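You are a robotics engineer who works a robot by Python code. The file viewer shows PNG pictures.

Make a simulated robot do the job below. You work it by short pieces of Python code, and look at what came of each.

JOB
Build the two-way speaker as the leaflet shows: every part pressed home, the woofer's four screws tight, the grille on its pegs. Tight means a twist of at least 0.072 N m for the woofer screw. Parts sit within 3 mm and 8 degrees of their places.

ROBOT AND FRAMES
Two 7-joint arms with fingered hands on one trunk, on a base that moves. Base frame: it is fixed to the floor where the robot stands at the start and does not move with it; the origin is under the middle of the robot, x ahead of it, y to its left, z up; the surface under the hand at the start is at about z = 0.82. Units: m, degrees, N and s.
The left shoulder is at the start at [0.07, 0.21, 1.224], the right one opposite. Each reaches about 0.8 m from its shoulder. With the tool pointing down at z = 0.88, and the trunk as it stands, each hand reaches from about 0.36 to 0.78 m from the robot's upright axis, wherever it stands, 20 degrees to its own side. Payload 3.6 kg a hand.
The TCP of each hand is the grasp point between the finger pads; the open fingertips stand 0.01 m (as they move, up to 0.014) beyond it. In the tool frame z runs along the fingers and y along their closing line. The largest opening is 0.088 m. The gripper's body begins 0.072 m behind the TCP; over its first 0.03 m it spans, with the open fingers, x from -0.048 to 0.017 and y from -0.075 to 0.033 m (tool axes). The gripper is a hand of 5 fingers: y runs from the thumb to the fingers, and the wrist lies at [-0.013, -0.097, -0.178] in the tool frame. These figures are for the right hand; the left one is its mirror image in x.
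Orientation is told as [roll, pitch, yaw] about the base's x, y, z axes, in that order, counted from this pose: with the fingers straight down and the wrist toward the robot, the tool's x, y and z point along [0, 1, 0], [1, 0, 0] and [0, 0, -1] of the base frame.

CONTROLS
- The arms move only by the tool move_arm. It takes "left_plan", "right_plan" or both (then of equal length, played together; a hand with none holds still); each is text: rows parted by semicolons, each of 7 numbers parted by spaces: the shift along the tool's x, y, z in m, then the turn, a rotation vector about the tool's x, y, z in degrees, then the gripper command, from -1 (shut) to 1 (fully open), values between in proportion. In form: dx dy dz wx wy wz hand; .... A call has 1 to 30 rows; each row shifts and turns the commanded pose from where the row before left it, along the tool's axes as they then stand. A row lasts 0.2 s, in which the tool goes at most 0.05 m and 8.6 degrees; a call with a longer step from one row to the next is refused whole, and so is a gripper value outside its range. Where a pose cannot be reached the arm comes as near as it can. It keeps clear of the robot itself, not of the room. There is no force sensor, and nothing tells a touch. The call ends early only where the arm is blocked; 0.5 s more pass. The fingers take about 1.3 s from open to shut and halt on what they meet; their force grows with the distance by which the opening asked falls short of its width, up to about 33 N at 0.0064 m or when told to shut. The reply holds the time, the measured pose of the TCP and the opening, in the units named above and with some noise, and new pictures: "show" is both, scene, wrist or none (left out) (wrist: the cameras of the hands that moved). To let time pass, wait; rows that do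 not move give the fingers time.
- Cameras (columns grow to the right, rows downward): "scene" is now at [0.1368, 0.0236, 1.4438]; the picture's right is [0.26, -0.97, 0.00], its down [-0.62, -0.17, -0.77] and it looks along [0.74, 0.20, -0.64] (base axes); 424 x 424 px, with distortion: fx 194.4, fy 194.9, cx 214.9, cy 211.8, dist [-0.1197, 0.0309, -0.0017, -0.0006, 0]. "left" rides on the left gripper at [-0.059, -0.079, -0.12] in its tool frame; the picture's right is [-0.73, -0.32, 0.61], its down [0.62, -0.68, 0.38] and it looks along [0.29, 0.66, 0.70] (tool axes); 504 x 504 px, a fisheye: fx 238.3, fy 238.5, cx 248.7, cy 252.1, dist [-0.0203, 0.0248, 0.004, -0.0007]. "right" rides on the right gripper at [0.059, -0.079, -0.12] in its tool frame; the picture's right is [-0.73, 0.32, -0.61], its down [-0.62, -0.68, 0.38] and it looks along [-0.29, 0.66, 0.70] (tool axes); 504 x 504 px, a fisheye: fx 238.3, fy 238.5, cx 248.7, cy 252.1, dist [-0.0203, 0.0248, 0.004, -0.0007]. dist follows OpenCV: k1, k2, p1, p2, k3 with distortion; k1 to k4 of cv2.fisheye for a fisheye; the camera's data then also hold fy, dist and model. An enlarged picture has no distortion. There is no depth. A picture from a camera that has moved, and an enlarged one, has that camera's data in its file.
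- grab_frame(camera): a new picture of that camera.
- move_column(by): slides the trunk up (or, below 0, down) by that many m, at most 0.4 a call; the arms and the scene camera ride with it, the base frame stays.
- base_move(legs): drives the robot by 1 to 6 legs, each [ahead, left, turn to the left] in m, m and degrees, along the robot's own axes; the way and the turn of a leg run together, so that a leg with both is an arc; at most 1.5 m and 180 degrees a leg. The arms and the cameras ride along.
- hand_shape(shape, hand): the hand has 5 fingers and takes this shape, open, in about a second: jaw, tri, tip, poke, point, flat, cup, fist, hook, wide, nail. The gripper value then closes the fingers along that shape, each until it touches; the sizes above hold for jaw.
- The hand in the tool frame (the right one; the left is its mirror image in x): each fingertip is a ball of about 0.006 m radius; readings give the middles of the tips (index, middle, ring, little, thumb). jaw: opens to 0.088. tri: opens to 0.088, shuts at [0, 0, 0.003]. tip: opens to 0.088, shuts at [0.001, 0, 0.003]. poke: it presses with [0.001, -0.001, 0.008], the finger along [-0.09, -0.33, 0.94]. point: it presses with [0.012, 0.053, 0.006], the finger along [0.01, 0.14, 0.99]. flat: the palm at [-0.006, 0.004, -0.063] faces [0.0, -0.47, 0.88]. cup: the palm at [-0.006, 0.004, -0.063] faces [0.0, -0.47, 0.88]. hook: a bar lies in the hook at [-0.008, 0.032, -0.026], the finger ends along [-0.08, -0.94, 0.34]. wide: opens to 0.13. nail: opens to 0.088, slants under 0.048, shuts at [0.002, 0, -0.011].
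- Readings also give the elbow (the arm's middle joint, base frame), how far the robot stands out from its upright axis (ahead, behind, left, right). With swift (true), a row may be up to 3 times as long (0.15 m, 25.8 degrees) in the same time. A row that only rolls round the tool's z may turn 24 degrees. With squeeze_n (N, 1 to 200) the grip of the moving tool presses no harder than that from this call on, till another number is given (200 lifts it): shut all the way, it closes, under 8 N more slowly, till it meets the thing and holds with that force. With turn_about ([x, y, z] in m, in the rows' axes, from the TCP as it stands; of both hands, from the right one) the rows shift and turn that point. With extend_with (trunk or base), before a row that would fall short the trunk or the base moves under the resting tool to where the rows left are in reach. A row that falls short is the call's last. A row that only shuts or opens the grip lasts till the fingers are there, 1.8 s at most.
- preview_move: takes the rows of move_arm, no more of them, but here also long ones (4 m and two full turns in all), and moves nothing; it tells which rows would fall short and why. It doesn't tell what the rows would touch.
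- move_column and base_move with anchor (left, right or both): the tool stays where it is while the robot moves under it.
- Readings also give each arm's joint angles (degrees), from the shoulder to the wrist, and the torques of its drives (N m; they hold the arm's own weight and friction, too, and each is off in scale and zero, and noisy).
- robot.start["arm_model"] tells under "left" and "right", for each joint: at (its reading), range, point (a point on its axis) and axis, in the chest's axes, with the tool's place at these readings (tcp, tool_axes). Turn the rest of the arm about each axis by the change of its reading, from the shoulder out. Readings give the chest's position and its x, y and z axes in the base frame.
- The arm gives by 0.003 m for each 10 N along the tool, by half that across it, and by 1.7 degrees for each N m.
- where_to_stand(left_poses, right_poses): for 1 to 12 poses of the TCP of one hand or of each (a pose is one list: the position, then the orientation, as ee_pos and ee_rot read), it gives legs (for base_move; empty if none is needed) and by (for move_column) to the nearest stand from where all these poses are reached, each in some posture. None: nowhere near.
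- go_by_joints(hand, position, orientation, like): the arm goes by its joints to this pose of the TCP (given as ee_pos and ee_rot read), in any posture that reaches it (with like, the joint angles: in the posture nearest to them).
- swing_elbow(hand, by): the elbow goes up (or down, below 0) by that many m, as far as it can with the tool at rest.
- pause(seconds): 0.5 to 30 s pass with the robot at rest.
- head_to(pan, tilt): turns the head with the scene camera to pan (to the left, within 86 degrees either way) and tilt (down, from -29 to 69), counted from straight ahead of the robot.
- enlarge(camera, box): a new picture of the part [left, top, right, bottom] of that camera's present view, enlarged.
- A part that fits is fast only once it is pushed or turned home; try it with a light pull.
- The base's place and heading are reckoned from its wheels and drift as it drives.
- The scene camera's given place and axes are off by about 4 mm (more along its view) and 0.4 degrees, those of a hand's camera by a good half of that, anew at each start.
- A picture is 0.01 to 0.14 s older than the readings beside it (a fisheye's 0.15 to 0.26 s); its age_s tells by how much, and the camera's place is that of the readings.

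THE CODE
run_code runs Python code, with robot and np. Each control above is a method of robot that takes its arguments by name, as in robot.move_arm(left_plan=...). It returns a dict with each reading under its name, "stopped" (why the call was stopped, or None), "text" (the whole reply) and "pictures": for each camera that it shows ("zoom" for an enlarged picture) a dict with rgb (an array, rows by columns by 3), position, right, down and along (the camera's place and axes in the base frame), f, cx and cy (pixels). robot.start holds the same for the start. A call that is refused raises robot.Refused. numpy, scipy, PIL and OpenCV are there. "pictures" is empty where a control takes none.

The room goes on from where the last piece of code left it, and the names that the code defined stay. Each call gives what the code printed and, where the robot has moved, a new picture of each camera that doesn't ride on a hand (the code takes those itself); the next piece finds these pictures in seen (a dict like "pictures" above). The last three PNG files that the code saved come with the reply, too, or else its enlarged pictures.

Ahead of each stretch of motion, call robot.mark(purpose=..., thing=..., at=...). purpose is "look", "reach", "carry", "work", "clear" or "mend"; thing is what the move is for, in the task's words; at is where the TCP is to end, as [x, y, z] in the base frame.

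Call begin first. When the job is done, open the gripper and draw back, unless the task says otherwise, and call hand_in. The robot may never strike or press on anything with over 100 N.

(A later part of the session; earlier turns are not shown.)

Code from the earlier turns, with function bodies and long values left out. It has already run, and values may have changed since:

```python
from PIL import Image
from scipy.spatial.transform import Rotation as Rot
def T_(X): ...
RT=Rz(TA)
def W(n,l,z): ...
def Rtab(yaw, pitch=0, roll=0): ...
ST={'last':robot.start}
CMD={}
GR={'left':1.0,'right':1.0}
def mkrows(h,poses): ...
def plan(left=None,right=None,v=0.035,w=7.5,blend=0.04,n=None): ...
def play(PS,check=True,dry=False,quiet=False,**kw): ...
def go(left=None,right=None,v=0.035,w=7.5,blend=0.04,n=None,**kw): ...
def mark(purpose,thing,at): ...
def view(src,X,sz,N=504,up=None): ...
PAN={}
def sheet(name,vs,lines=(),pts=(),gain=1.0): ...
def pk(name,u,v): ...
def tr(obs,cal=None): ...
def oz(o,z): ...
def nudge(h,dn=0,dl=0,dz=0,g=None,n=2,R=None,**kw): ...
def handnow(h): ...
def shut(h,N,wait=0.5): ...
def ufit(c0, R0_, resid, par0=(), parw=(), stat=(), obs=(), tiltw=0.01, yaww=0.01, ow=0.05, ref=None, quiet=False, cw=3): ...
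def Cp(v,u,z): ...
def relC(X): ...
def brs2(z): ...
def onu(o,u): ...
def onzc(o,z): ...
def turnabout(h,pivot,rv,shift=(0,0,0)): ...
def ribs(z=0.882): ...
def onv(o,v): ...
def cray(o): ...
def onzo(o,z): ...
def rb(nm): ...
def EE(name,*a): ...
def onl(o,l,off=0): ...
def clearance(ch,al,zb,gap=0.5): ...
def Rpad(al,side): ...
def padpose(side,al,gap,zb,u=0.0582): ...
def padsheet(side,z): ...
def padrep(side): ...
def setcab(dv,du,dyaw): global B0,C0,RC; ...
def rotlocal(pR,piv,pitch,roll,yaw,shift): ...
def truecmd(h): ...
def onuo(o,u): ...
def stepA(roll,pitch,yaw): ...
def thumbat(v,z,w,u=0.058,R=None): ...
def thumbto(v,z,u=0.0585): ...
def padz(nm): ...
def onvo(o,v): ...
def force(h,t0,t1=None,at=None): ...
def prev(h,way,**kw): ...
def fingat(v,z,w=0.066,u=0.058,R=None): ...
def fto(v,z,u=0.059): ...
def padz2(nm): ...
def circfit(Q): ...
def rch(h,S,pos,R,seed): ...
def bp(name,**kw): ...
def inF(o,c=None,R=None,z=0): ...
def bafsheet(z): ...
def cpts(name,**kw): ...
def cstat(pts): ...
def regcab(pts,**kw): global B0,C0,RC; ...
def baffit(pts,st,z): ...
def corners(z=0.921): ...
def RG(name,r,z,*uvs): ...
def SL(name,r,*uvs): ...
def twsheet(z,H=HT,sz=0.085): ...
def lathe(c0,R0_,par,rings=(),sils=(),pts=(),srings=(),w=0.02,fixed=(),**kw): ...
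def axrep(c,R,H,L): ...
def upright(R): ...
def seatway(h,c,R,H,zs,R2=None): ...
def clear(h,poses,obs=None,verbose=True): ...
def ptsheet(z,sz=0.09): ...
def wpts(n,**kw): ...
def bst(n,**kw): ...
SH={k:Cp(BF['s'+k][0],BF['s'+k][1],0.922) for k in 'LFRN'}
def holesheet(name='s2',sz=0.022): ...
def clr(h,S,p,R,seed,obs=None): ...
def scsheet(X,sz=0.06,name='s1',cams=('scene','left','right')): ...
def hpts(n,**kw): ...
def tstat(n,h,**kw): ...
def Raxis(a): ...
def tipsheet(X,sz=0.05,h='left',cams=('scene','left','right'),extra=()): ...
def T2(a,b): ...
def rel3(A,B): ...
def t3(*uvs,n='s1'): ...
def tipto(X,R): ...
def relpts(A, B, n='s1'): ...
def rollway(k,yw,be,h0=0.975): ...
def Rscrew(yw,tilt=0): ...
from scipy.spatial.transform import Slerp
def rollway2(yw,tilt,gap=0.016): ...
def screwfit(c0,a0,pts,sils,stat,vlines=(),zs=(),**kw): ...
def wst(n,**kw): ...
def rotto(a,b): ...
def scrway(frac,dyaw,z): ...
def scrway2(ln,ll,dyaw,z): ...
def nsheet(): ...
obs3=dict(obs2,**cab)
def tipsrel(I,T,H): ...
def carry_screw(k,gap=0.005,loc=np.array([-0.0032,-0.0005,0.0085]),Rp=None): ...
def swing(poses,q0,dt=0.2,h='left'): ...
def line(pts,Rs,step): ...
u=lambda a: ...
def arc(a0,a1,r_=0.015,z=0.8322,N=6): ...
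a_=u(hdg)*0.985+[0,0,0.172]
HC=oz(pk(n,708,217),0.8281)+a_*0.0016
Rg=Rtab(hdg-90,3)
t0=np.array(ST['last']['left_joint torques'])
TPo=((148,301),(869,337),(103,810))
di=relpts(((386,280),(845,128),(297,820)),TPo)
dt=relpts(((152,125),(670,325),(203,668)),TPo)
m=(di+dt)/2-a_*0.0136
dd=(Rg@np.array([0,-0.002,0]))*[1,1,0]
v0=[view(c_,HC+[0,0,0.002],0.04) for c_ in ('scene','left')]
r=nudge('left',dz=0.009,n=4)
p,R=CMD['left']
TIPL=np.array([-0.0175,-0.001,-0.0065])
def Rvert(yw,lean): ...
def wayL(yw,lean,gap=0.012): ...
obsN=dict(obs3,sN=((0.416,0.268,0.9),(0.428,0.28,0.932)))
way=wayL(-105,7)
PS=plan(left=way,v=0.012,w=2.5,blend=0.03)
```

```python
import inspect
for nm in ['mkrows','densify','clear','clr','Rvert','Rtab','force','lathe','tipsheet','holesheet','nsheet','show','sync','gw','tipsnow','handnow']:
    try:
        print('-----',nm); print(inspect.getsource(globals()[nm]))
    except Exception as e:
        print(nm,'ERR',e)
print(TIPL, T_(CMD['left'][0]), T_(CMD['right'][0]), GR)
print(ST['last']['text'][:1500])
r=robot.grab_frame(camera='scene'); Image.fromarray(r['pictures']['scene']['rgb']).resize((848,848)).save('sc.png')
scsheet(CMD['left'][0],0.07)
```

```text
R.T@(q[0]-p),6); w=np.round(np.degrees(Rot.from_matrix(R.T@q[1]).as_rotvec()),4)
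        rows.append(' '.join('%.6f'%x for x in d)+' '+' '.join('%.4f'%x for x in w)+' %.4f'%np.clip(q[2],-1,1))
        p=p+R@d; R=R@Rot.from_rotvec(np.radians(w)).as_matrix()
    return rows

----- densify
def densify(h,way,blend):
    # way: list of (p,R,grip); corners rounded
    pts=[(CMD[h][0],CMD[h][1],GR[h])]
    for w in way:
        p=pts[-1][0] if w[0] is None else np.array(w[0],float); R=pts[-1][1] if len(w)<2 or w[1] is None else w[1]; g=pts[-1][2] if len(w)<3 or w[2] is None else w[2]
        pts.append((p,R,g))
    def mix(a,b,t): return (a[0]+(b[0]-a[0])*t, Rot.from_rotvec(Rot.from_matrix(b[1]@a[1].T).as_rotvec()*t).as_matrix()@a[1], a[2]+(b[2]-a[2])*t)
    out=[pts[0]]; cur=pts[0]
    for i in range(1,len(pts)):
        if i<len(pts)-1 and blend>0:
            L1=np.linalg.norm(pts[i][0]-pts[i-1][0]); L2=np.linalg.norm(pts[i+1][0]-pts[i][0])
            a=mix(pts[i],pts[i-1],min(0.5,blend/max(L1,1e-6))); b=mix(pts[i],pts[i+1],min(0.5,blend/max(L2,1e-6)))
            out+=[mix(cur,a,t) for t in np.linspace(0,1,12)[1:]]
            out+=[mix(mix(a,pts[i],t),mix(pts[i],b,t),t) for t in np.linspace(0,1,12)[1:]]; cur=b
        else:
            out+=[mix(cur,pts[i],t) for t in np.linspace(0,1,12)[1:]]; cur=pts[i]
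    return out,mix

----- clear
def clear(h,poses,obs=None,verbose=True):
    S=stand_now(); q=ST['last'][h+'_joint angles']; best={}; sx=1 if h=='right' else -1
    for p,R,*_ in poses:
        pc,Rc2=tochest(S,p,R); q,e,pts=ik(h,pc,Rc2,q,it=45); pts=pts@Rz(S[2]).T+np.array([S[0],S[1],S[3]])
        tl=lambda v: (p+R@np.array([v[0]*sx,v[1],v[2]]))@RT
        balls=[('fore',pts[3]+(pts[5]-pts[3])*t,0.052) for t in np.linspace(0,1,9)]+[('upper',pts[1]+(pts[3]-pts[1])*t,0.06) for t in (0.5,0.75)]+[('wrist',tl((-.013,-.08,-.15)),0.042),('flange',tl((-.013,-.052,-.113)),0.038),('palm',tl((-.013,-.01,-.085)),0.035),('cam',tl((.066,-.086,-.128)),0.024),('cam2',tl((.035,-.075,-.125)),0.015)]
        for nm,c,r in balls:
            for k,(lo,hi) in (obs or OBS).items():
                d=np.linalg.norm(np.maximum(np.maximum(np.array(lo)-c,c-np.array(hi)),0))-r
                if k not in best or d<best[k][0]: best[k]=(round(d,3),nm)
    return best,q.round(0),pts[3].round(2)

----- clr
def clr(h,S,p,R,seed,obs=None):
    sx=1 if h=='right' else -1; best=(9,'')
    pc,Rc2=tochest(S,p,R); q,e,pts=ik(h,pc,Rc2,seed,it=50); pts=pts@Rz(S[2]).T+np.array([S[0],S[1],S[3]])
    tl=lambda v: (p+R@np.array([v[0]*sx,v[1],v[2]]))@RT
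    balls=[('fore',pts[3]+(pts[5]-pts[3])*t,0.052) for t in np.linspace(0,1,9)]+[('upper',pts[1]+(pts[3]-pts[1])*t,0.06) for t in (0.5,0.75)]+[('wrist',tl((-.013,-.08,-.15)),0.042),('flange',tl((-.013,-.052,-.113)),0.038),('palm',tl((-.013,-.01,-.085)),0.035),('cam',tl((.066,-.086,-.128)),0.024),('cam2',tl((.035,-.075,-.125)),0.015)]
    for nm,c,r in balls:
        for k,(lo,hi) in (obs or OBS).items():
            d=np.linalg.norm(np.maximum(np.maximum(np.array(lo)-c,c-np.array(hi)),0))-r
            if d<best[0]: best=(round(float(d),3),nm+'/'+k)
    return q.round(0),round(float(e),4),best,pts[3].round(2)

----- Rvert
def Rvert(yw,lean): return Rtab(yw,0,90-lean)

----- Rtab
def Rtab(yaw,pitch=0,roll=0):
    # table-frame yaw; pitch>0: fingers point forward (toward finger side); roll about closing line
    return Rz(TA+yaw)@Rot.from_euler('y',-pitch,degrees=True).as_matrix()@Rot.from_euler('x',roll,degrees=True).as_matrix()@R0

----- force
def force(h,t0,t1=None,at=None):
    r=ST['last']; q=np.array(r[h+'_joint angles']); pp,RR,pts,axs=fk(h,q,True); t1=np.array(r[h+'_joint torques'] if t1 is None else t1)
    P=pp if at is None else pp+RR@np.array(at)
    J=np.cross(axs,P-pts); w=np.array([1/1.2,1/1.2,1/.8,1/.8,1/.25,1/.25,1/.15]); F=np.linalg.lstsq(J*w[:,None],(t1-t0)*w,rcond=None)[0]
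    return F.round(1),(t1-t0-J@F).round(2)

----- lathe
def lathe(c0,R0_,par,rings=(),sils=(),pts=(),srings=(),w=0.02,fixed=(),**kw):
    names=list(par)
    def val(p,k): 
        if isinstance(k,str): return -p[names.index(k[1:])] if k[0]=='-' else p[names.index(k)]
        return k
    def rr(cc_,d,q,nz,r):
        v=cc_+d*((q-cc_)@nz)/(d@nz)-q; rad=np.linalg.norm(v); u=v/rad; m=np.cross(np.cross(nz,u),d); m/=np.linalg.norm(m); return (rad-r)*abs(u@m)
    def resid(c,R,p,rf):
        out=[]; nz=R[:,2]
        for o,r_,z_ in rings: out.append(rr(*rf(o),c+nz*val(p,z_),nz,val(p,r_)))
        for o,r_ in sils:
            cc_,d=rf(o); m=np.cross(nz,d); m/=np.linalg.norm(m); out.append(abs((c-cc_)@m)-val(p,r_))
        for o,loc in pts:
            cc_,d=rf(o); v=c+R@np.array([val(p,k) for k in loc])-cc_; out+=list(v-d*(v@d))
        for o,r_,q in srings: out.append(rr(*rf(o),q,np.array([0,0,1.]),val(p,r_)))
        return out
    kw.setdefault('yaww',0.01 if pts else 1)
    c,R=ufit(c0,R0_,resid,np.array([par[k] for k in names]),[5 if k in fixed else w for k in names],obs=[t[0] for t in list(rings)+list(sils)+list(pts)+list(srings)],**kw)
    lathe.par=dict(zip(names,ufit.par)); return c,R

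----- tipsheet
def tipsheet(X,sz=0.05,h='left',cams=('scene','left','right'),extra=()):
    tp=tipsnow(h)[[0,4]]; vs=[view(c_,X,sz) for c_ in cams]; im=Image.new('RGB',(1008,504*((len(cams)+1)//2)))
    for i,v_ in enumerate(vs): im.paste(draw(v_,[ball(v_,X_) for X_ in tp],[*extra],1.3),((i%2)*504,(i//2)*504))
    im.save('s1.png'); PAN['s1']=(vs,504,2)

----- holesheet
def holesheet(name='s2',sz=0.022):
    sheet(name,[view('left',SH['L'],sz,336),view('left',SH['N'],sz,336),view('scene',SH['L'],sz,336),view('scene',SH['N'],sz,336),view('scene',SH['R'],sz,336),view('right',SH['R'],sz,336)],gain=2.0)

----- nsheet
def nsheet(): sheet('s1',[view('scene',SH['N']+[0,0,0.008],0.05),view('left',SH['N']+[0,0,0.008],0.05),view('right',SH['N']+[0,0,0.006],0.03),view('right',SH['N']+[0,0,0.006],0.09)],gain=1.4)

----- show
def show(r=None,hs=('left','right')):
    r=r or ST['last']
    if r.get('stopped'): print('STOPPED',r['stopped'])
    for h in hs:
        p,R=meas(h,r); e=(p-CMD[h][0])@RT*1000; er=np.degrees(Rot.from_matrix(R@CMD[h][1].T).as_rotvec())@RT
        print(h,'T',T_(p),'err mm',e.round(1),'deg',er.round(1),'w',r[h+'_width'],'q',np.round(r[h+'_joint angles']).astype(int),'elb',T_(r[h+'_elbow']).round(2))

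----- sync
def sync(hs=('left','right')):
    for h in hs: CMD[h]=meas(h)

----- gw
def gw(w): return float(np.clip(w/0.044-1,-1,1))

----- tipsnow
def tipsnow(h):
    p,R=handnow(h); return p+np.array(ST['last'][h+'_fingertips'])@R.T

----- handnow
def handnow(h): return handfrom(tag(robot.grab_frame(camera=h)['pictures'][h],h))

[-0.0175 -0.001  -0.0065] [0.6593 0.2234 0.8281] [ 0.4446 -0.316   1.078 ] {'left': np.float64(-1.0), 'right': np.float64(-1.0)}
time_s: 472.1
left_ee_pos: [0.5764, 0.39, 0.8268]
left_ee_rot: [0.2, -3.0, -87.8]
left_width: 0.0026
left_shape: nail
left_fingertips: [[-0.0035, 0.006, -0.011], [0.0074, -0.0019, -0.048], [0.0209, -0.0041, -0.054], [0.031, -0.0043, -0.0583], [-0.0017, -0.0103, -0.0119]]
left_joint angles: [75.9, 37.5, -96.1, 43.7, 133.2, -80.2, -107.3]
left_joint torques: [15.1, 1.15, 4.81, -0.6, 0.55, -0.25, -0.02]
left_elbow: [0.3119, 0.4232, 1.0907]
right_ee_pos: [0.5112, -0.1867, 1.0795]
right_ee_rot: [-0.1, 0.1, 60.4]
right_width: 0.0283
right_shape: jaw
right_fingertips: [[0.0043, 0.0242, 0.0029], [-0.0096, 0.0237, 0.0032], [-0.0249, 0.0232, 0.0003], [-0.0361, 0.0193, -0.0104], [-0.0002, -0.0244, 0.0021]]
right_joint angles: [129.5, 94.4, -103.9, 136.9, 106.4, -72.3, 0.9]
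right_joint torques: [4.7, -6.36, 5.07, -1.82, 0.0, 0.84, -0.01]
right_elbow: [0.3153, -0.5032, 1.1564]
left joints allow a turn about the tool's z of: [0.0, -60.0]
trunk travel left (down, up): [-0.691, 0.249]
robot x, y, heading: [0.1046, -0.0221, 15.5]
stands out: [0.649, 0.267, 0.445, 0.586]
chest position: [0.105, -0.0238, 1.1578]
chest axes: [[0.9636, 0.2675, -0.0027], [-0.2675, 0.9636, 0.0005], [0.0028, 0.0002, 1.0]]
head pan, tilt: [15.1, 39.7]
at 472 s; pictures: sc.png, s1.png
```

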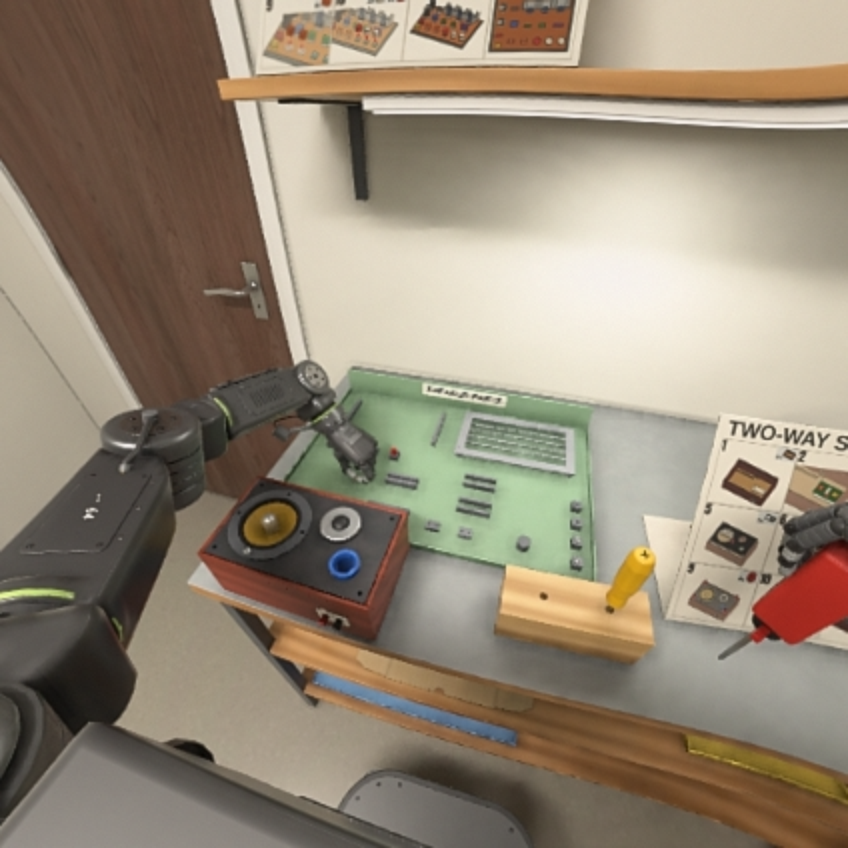

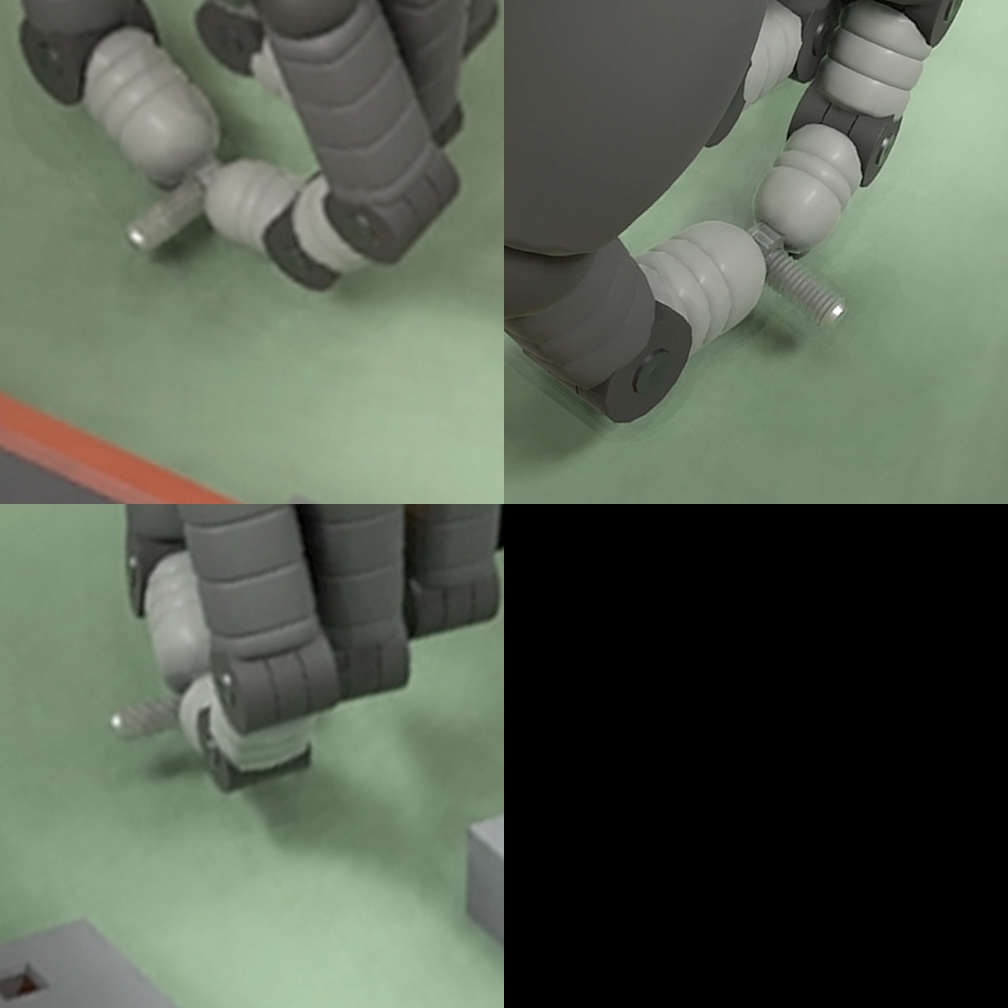

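```python
p,R=CMD['left']
way=wayL(-105,7)
PS=plan(left=way,v=0.012,w=2.5,blend=0.03); print(len(PS['left']))
play(PS,dry=True)
sub=PS['left'][1::2]+[PS['left'][-1]]
print(robot.preview_move(left_plan=';'.join(mkrows('left',sub)))['text'])
for q_ in PS['left'][::4]: print(T_(q_[0]), (q_[1][:,0]@RT).round(2),(q_[1][:,2]@RT).round(2))
print(robot.start['arm_model']['left'])
```

```text
37
37 rows every row is in reach
left fingertips at the last pose, as now bent (base frame): [[0.398, 0.442, 0.974], [0.366, 0.45, 0.996], [0.365, 0.453, 1.012], [0.365, 0.454, 1.022], [0.397, 0.458, 0.976]]
every row is in reach
left fingertips at the last pose, as now bent (base frame): [[0.37, 0.434, 0.948], [0.333, 0.442, 0.962], [0.329, 0.444, 0.977], [0.326, 0.445, 0.987], [0.368, 0.45, 0.949]]
[0.6591 0.2238 0.832 ] [ 0.97 -0.23  0.01] [-0.   -0.05 -1.  ]
[0.6539 0.231  0.8775] [ 0.96 -0.22  0.16] [ 0.14 -0.08 -0.99]
[0.64   0.2471 0.9127] [ 0.92 -0.21  0.32] [ 0.3  -0.12 -0.95]
[0.6238 0.2647 0.9434] [ 0.86 -0.2   0.48] [ 0.45 -0.15 -0.88]
[0.5999 0.2838 0.9624] [ 0.77 -0.18  0.62] [ 0.59 -0.18 -0.79]
[0.5707 0.3039 0.9735] [ 0.65 -0.15  0.74] [ 0.71 -0.21 -0.67]
[0.543  0.3194 0.98  ] [ 0.52 -0.12  0.84] [ 0.81 -0.23 -0.53]
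[0.519  0.3242 0.9764] [ 0.37 -0.09  0.92] [ 0.89 -0.24 -0.38]
[0.4967 0.3239 0.9673] [ 0.22 -0.05  0.97] [ 0.94 -0.25 -0.22]
[0.4833 0.3236 0.9506] [ 0.12 -0.03  0.99] [ 0.96 -0.26 -0.12]
{'at': [57.08, 83.52, -35.41, 122.76, 76.45, -80.61, 36.92], 'range': [[-66.0, 170.0], [-23.0, 147.0], [-147.0, 147.0], [2.0, 144.0], [-164.0, 164.0], [-81.0, 81.0], [-172.0, 172.0]], 'point': [[0.0669, 0.1414, 0.0004], [0.0669, 0.2093, 0.0005], [0.0757, 0.3008, -0.0051], [0.123, 0.5122, -0.0072], [0.2076, 0.4803, 0.0296], [0.3515, 0.3628, 0.0982], [0.3848, 0.3629, 0.0544]], 'axis': [[0.0, -1.0, -0.0008], [0.5413, -0.0007, 0.8408], [-0.0949, -0.9937, 0.0603], [0.3672, -0.0913, -0.9257], [-0.7267, 0.5929, -0.3468], [-0.4783, -0.7992, -0.3641], [-0.605, -0.0007, 0.7962]], 'slides': [False, False, False, False, False, False, False], 'tcp': [0.4491, 0.3504, -0.0792], 'tool_axes': [[0.0001, 1.0, 0.0009], [1.0, -0.0001, 0.004], [0.004, 0.0009, -1.0]], 'A': array([[ 0.    , -1.    , -0.0008],
       [ 0.5413, -0.0007,  0.8408],
       [-0.0949, -0.9937,  0.0603],
       [ 0.3672, -0.0913, -0.9257],
       [-0.7267,  0.5929, -0.3468],
       [-0.4783, -0.7992, -0.3641],
       [-0.605 , -0.0007,  0.7962]]), 'P': array([[ 0.0669,  0.1414,  0.0004],
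       [ 0.0669,  0.2093,  0.0005],
       [ 0.0757,  0.3008, -0.0051],
       [ 0.123 ,  0.5122, -0.0072],
       [ 0.2076,  0.4803,  0.0296],
       [ 0.3515,  0.3628,  0.0982],
       [ 0.3848,  0.3629,  0.0544]]), 'q0': array([ 57.08,  83.52, -35.41, 122.76,  76.45, -80.61,  36.92]), 'rg': array([[ -66.,  170.],
       [ -23.,  147.],
       [-147.,  147.],
       [   2.,  144.],
       [-164.,  164.],
       [ -81.,   81.],
       [-172.,  172.]]), 'Rt': array([[ 0.0001,  1.    ,  0.004 ],
       [ 1.    , -0.0001,  0.0009],
       [ 0.0009,  0.004 , -1.    ]])}
at 472 s; pictures: scene
```

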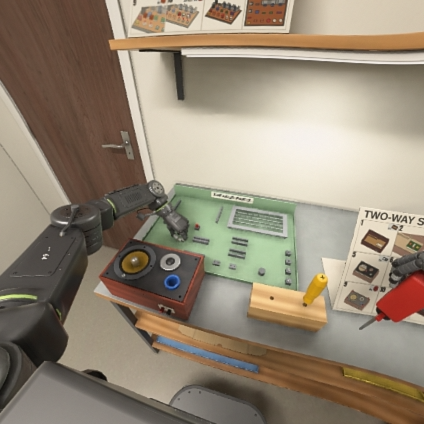

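```python
mark('mend','woofer screw',PS['left'][-1][0])
r=play(PS)
XL=SH['L']
sheet('s1',[view('scene',XL+[0,0,0.014],0.06),view('left',XL+[0,0,0.014],0.06),view('right',XL+[0,0,0.012],0.045),view('right',XL+[0,0,0.012],0.14)],gain=1.4)
```

```text
left T [0.4813 0.3234 0.9477] err mm [-1.9 -0.2 -2.9] deg [-0.2 -0.1 -0.2] w 0.002 q [ 139  132 -143  110  141  -60 -172] elb [0.05 0.4  0.99]
at 481 s; pictures: scene, s1.png
```

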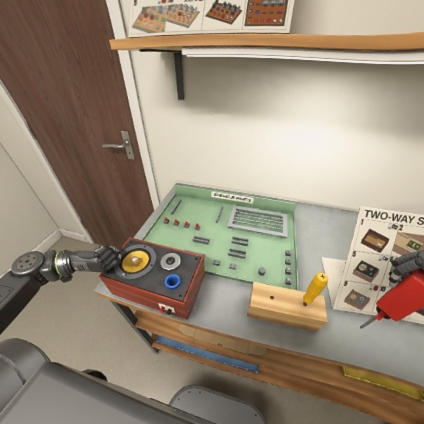

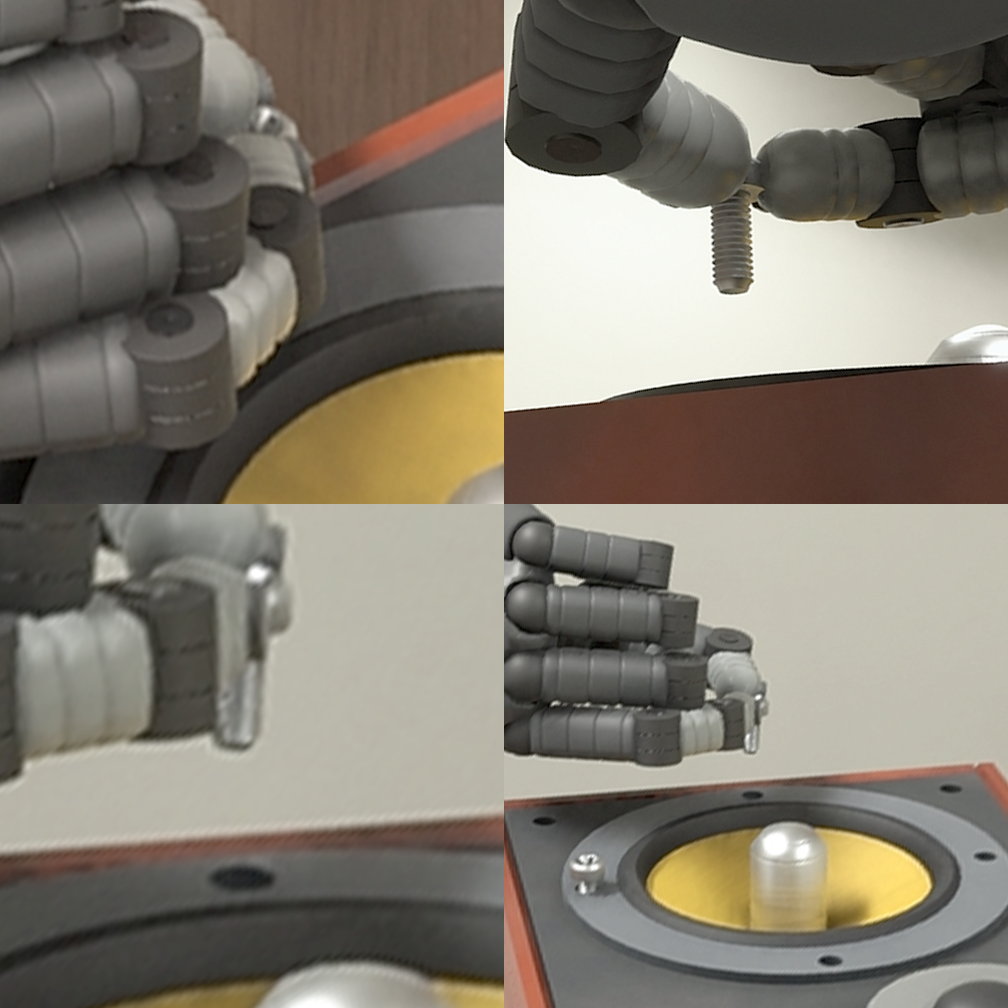

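```python
XL=SH['L']
sheet('s1',[view('scene',XL+[0,0,0.0],0.16),view('left',XL+[0,0,0.014],0.036),view('right',XL+[0,0,0.012],0.036),view('left',XL+[0,0,0.0],0.26)],gain=1.5,pts=[XL])
print(T_(PAN['s1'][0][1]['position']),T_(PAN['s1'][0][2]['position']),T_(PAN['s1'][0][0]['position']))
```

```text
[0.3825 0.4325 0.9035] [ 0.3444 -0.3259  1.1996] [ 0.2266 -0.0265  1.3764]
at 481 s; pictures: s1.png
```

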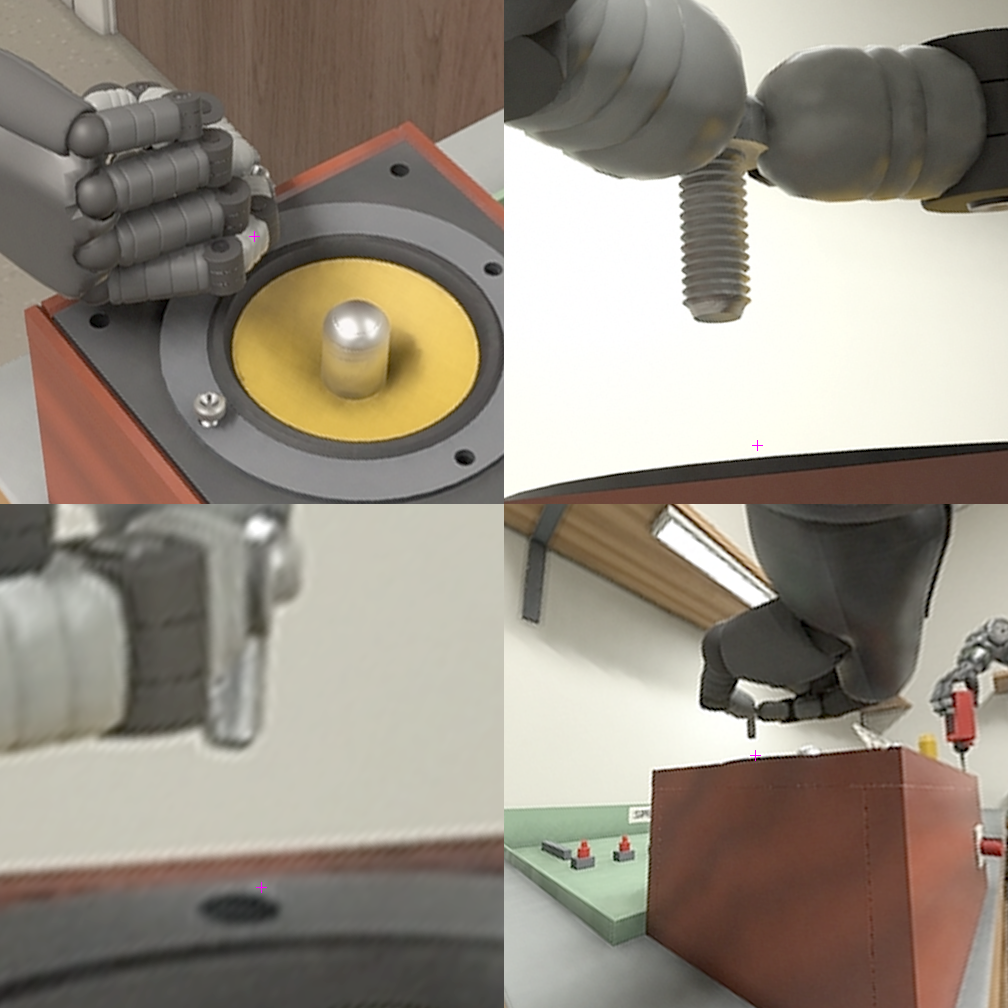

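```python
KF=oz(pk('s1',408,122),0.921); KN=oz(pk('s1',25,308),0.921)
print(relC(KF),relC(KN), [relC(oz(pk('s1',*uv),z_)) for uv,z_ in (((493,269),.922),((465,457),.922),((399,170),.919),((99,321),.919))])
print({k:relC(v_) for k,v_ in SH.items()})
sheet('s2',[view('left',KF,0.04,336),view('left',KN,0.04,336),view('scene',KF,0.04,336),view('scene',KN,0.04,336),view('right',KF,0.04,336),view('right',KN,0.04,336)],gain=1.4)
```

```text
[ 73.6 123.3 921. ] [-74.8 123.7 921. ] [array([ 53.4,  53.9, 922. ]), array([ -0.2,   1.4, 922. ]), array([ 58.3, 108.2, 919. ]), array([-58. , 107.8, 919. ])]
{'L': array([ -0., 108., 922.]), 'F': array([ 53.,  55., 922.]), 'R': array([  0.,   2., 922.]), 'N': array([-53.,  55., 922.])}
at 481 s; pictures: s2.png
```

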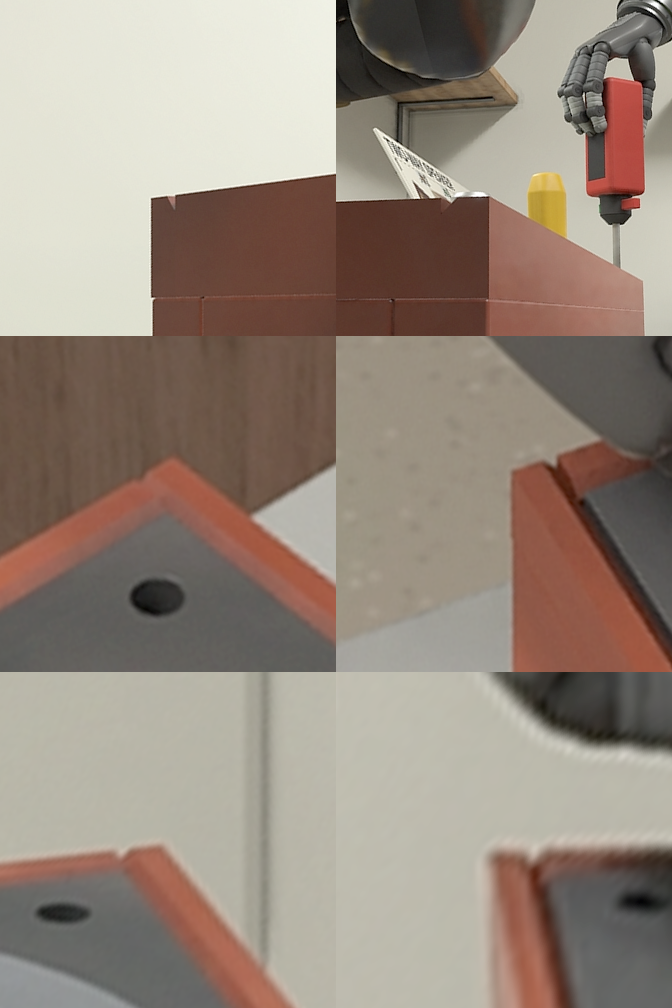

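```python
print(relC(oz(pk('s2',174,457),.921)),relC(oz(pk('s2',158,596),.919)),relC(oz(pk('s2',512,471),.921)))
print(relC(oz(pk('s2',163,846),.921)),relC(oz(pk('s2',62,912),.919)),relC(oz(pk('s2',491,852),.921)),relC(oz(pk('s2',640,901),.919)),relC(oz(pk('s1',240,908),.922)))
KF=Cp(0.075,0.125,0.921); KN=Cp(-0.075,0.125,0.921)
stat=[(pk('s2',151,198),KF),(pk('s2',489,197),KN),(pk('s2',174,457),KF),(pk('s2',512,471),KN),(pk('s2',163,846),KF),(pk('s2',491,852),KN),(pk('s1',240,908),SH['L']),(pk('s1',493,269),SH['F']),(pk('s1',465,457),SH['R']),(pk('s2',158,596),Cp(.058,.108,.919)),(pk('s1',99,321),Cp(-.058,.108,.919))]
c_,a_=screwfit(SH['L']+[0,0,0.01],np.array([0,0,1.]),[(pk('s1',717,315),0),(pk('s1',231,742),0)],[(pk('s1',680,190),.0023),(pk('s1',683,295),.0023),(pk('s1',746,190),.0023),(pk('s1',751,295),.0023),(pk('s1',270,650),.0023),(pk('s1',263,720),.0023)],stat)
print('tip rel hole',((c_-SH['L'])@RT*1000).round(2)); print(ufit.res.round(1))
```

```text
[ 74.2 123.6 921. ] [ 58.6 108.3 919. ] [-75.5 123.1 921. ]
[ 70.5 116.7 921. ] [ 54.9 105.3 919. ] [-77.6 116.4 921. ] [-61. 105. 919.] [ -2.2 104.6 922. ]
rms 0.60 max 2.47 {'left': [-1.9, 1.0, 3.5], 'right': [1.7, -0.4, 3.0], 'scene': [0.1, 0.8, -0.0]} lean (n,l) deg [ -1.2 -21.1]
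tip rel hole [ 0.27  3.46 12.89]
[ 0.2  0.3  0.1 -0.1 -0.  -0.   2.5  0.  -2.1  0.   0.1 -0.1  0.   0.1 -0.  -0.1 -0.1  0.   0.3  0.3  0.5 -0.   0.7  0.6  0.2  0.2  0.6  0.1  0.3  0.7 -0.2
 -0.5 -1.2 -0.5  0.2 -0.1  0.2 -0.2 -0.  -0.1 -0.6 -0.6  0.1 -0.4 -0.3]
at 481 s; pictures: none, as the robot has not moved
```

```python
def fitL(stat,pts,sils):
    X0,_=tr([p_[0] for p_ in pts[:2]])
    c_,a_=screwfit(X0,np.array([0,0,1.]),pts,sils,stat); return c_,a_
KF=Cp(0.0745,0.1235,0.921); KN=Cp(-0.075,0.1235,0.921)
stat=[(pk('s2',151,198),KF),(pk('s2',489,197),KN),(pk('s2',174,457),KF),(pk('s2',512,471),KN),(pk('s2',163,846),KF),(pk('s2',491,852),KN),(pk('s1',240,908),SH['L']),(pk('s1',493,269),SH['F']),(pk('s1',465,457),SH['R']),(pk('s2',158,596),Cp(.058,.108,.919)),(pk('s1',99,321),Cp(-.058,.108,.919))]
c_,a_=fitL(stat,[(pk('s1',717,315),0),(pk('s1',231,742),0)],[(pk('s1',680,190),.0023),(pk('s1',683,295),.0023),(pk('s1',746,190),.0023),(pk('s1',751,295),.0023),(pk('s1',270,650),.0023),(pk('s1',263,720),.0023)])
print('tip rel hole',((c_-SH['L'])@RT*1000).round(2)); print(ufit.res.round(1))
```

```text
rms 0.24 max 0.79 {'left': [-2.0, -0.6, 3.6], 'right': [1.9, 0.1, 2.3], 'scene': [0.9, 1.5, -1.6]} lean (n,l) deg [ 4.1 -1.4]
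tip rel hole [-0.08  1.55 13.03]
[-0.   0.   0.1 -0.1 -0.1 -0.1  0.1  0.1  0.1  0.1  0.  -0.1 -0.  -0.1 -0.1 -0.  -0.  -0.   0.5 -0.2  0.1  0.1  0.1  0.1  0.2  0.2  0.4  0.1  0.3  0.5 -0.3
 -0.4 -0.8 -0.4  0.4  0.2  0.2 -0.   0.  -0.1 -0.3 -0.3 -0.2 -0.1 -0.1]
at 481 s; pictures: none, as the robot has not moved
```

```python
t0=np.array(ST['last']['left_joint torques'])
mark('carry','woofer screw',CMD['left'][0]+W(0,-0.0015,-0.018))
r=nudge('left',0.0,-0.0015,-0.0105,n=4)
def lsheet():
    sheet('s1',[view('scene',XL+[0,0,0.0],0.16),view('left',XL+[0,0,0.008],0.036),view('right',XL+[0,0,0.006],0.036),view('left',XL+[0,0,0.0],0.26)],gain=1.5)
    sheet('s2',[view('left',KF,0.04,336),view('left',KN,0.04,336),view('scene',KF,0.04,336),view('scene',KN,0.04,336),view('right',KF,0.04,336),view('right',KN,0.04,336)],gain=1.4)
lsheet(); print(force('left',t0))
```

```text
left T [0.4817 0.322  0.9392] err mm [-1.6 -0.1 -0.9] deg [-0.2 -0.1  0. ] w 0.002 q [ 143  135 -143  109  137  -62 -170] elb [0.05 0.39 0.98]
(array([ 1.3, -1.7, -1.4]), array([-0.63,  0.34,  0.2 ,  0.44, -0.02,  0.06,  0.04]))
at 482 s; pictures: scene, s1.png, s2.png
```

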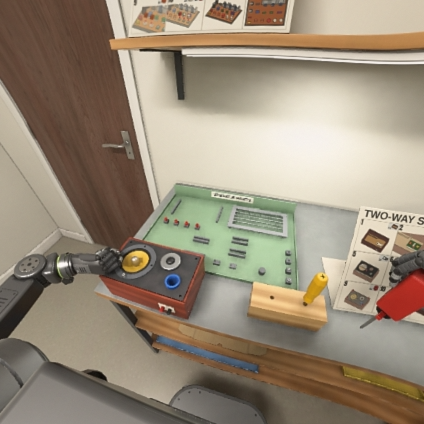

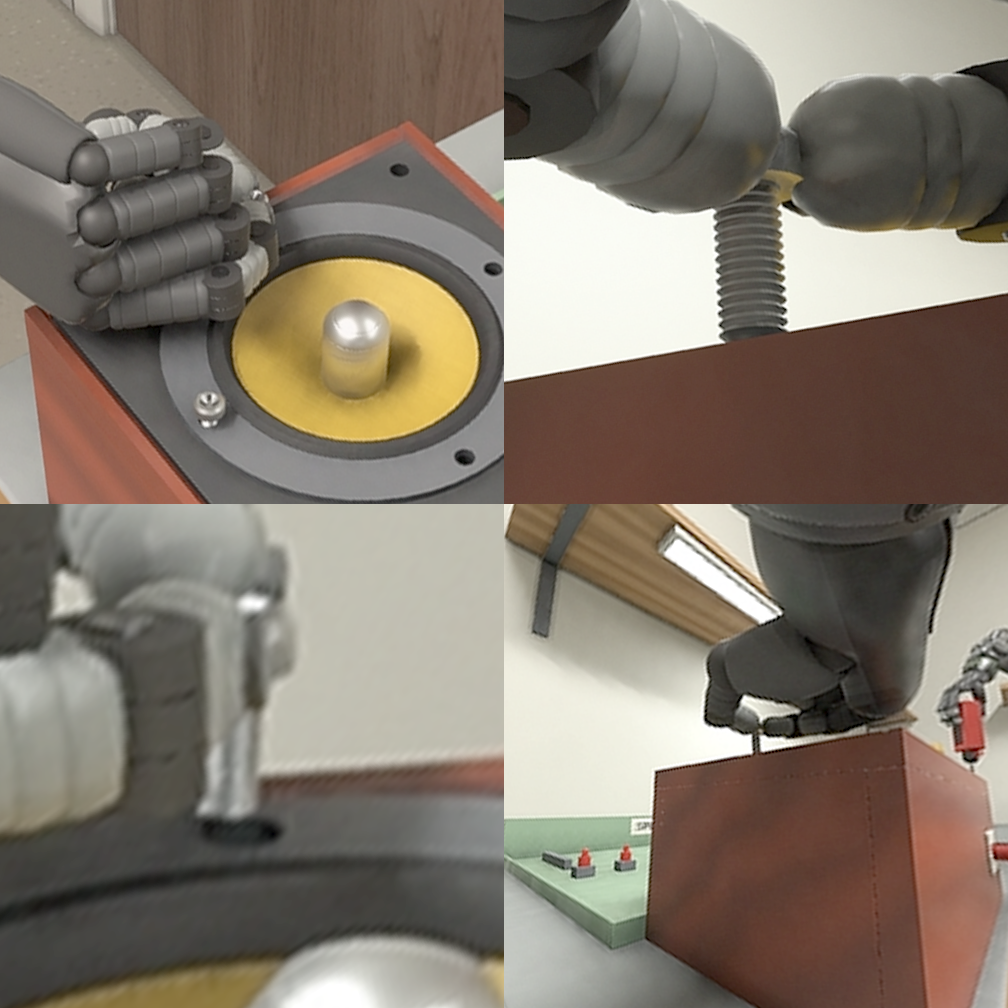

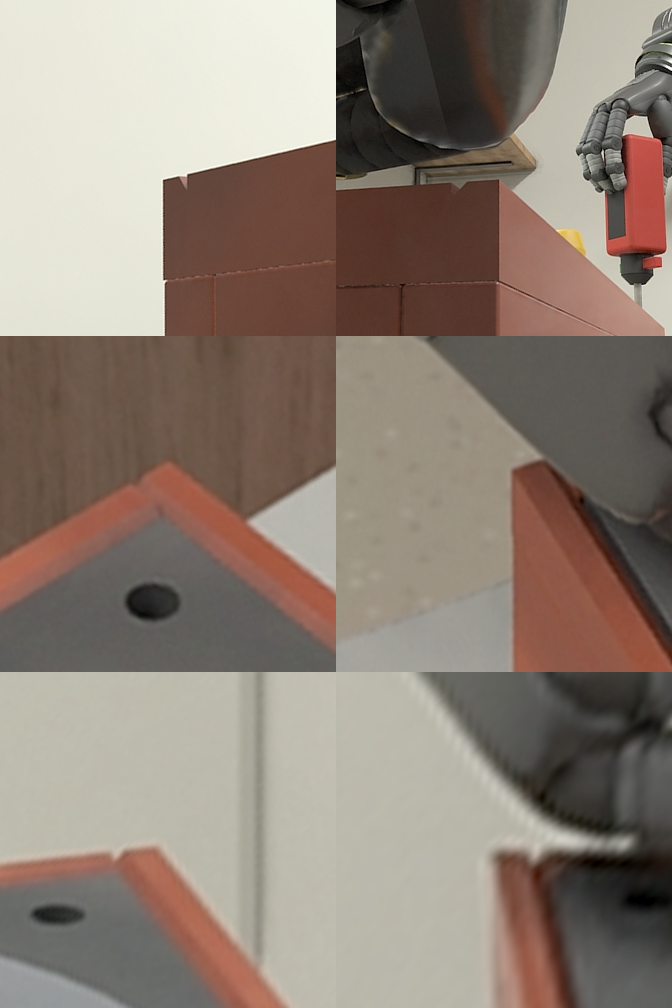

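```python
stat=[(pk('s2',163,180),KF),(pk('s2',499,181),KN),(pk('s2',168,461),KF),(pk('s2',512,470),KN),(pk('s2',160,848),KF),(pk('s2',494,852),KN),(pk('s1',240,829),SH['L']),(pk('s1',493,269),SH['F']),(pk('s1',465,457),SH['R']),(pk('s2',153,601),Cp(.058,.108,.919))]
X0,_=tr([pk('s1',753,350),pk('s1',227,813)])
c_,a_=screwfit(X0,np.array([0,0,1.]),[(pk('s1',227,813),0)],[(pk('s1',715,222),.0023),(pk('s1',720,322),.0023),(pk('s1',782,222),.0023),(pk('s1',787,320),.0023),(pk('s1',263,722),.0023),(pk('s1',258,790),.0023)],stat)
print('tip rel hole',((c_-SH['L'])@RT*1000).round(2)); print(ufit.res.round(1))
for uv in ((585,836),(610,840),(560,826)):
    for uv2 in ((470,148),(440,146),(505,143)):
        X_,e_=tr([pk('s2',*uv),pk('s2',*uv2)]); print(relC(X_),e_)
print(t3((499,181),(494,852),n='s2'),T_(KN))
```

```text
rms 0.27 max 0.96 {'right': [1.9, 0.9, 2.1], 'left': [-0.5, -0.5, 1.7], 'scene': [1.3, 1.8, -2.0]} lean (n,l) deg [2.9 1. ]
tip rel hole [-0.86  0.15  2.39]
[-0.1 -0.   0.   0.1  0.1  0.1  0.1  0.  -0.1  0.  -0.  -0.1 -0.   0.   0.1  0.6 -0.3  0.  -0.   0.2  0.2  0.   0.2  0.4  0.1  0.3  0.6 -0.1 -0.4 -1.  -0.5
  0.4  0.1  0.1 -0.1 -0.  -0.1 -0.3 -0.3]
[-66.9 110.  926.6] [1.3 1.3]
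[-66.  119.2 923.5] [2. 2.]
[-68.2  96.7 931.6] [0.7 0.7]
[-64.7 103.  928.8] [1.2 1.2]
[-63.7 112.6 925.6] [2. 2.]
[-66.1  88.9 934.1] [0.6 0.6]
[-69.3 117.8 924.4] [1. 1.]
[-68.5 126.4 921.6] [1.7 1.7]
[-70.4 105.2 929.1] [0.5 0.5]
[0.3992 0.3474 0.9171] [1.1 1.1]
[0.2941 0.4399 0.9171] [0.4003 0.3428 0.921 ]
at 482 s; pictures: none, as the robot has not moved
```

```python
t0=np.array(ST['last']['left_joint torques'])
r=go(left=[(CMD['left'][0]+W(0.0009,0,-0.0008),None,None),(CMD['left'][0]+W(0.0009,0,-0.0045),None,None)],n=4,blend=0.0005)
print(force('left',t0))
sheet('s1',[view('scene',XL+[0,0,0.0],0.16),view('left',XL+[0,0,0.008],0.036),view('right',XL+[0,0,0.006],0.036),view('left',XL+[0,0,0.0],0.2)],gain=1.5)
```

```text
left T [0.4838 0.3241 0.935 ] err mm [-0.4  2.  -0.6] deg [-0.2 -0.1  0. ] w 0.0001 q [ 143  135 -144  109  137  -62 -171] elb [0.06 0.39 0.98]
(array([-0.4,  0.4,  1.3]), array([ 0.18, -0.11, -0.11, -0.19,  0.02, -0.02, -0.01]))
at 484 s; pictures: scene, s1.png
```

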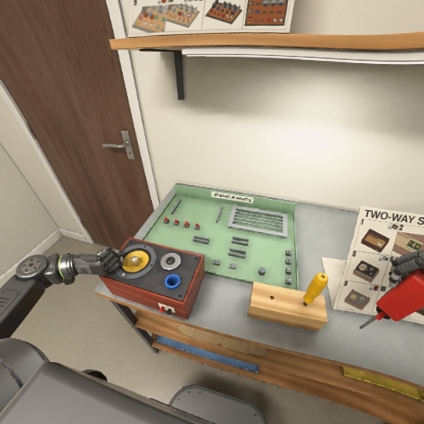

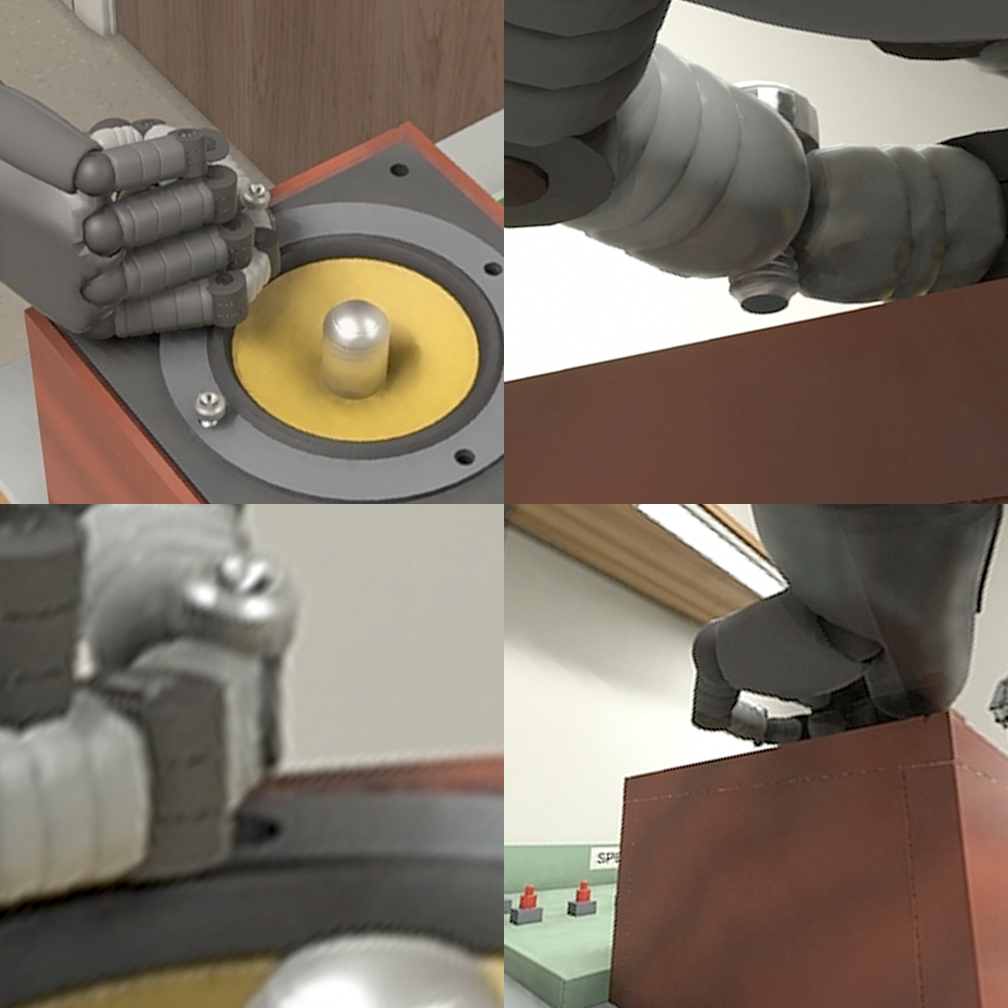

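```python
print(ST['last']['left_fingertips'])
Xs=XL+[0,0,0.012]
sheet('s1',[view('scene',Xs,0.05),view('left',Xs,0.03),view('right',Xs,0.036),view('scene',XL+[0,0,0.0],0.16)],gain=1.5)
sheet('s2',[view('left',KF,0.04,336),view('left',KN,0.04,336),view('scene',KF,0.04,336),view('scene',KN,0.04,336),view('right',KF,0.04,336),view('right',KN,0.04,336)],gain=1.4)
```

```text
[[-0.0024, 0.0036, -0.0092], [0.0075, -0.0021, -0.047], [0.0208, -0.0044, -0.0533], [0.031, -0.0043, -0.0583], [-0.001, -0.0075, -0.012]]
at 484 s; pictures: s1.png, s2.png
```

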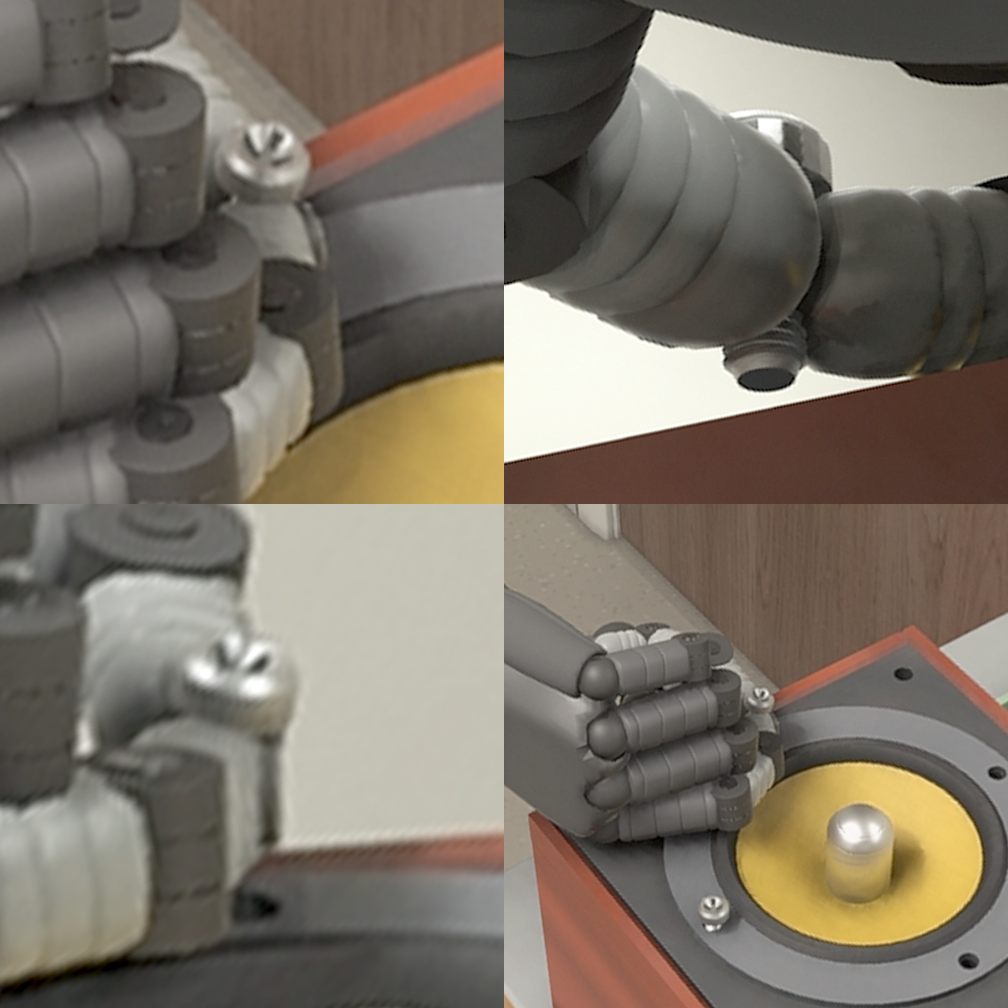

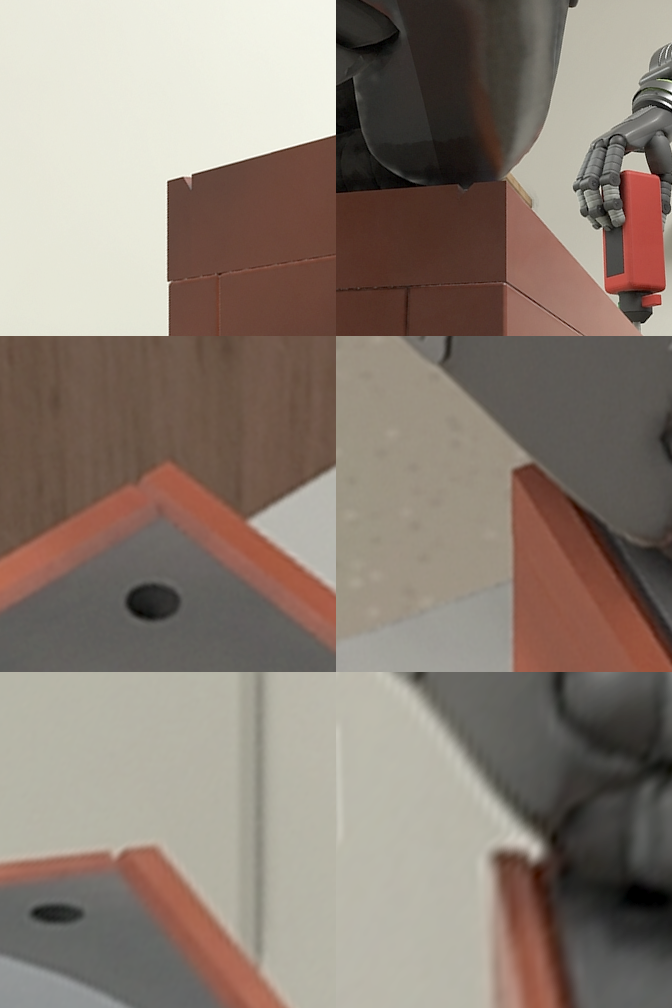

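```python
stat=[(pk('s2',167,181),KF),(pk('s2',504,182),KN),(pk('s2',168,461),KF),(pk('s2',512,470),KN),(pk('s2',159,847),KF),(pk('s2',494,853),KN),(pk('s1',241,907),SH['L']),(pk('s1',997,773),SH['F']),(pk('s1',969,961),SH['R']),(pk('s2',153,601),Cp(.058,.108,.919)),(pk('s2',57,913),Cp(.058,.108,.919))]
c_,a_=screwfit(SH['L']+W(0,0.003,0.006),np.array([0,0,1.]),[(pk('s1',766,378),0),(pk('s1',268,141),0.016),(pk('s1',241,655),0.016)],[(pk('s1',724,355),.0023),(pk('s1',806,348),.0023),(pk('s1',831,170),.0045),(pk('s1',183,685),.0045),(pk('s1',299,690),.0045),(pk('s1',216,163),.0045),(pk('s1',311,170),.0045)],stat)
print('tip rel hole',((c_-SH['L'])@RT*1000).round(2),'head',((c_+a_*0.016-SH['L'])@RT*1000).round(2)); print(ufit.res.round(1))
ph,Rh=handnow('left'); ph=ph+ufit.off['left']
print('tips rel hole',((ph+np.array(ST['last']['left_fingertips'])[[0,4]]@Rh.T-SH['L'])@RT*1000).round(1))
print('tip in tool',((c_-ph)@Rh*1000).round(1),(a_@Rh).round(2))
```

```text
rms 0.32 max 0.93 {'left': [0.0, -0.2, 1.7], 'scene': [1.3, 1.9, -2.1], 'right': [1.7, -0.6, 2.5]} lean (n,l) deg [ 8.4 -6.4]
tip rel hole [-1.75  1.02  5.16] head [ 0.6  -0.75 20.89]
[ 0.  -0.  -0.2  0.  -0.2 -0.2  0.3  0.1  0.3  0.1  0.1 -0.1 -0.5 -0.3  0.   0.2 -0.  -0.   0.  -0.   0.1  0.2  0.6 -0.2  0.1 -0.   0.2  0.2 -0.1  0.2  0.5
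  0.1  0.4  0.9 -0.3 -0.3 -0.7 -0.5  0.5  0.1  0.1 -0.1 -0.  -0.1 -0.3 -0.3  0.3 -0.4 -0.9]
tips rel hole [[-2.6 -5.1 13.8]
 [-2.2  6.3 15.5]]
tip in tool [-11.1  -2.5  -9. ] [1.   0.07 0.05]
at 484 s; pictures: none, as the robot has not moved
```

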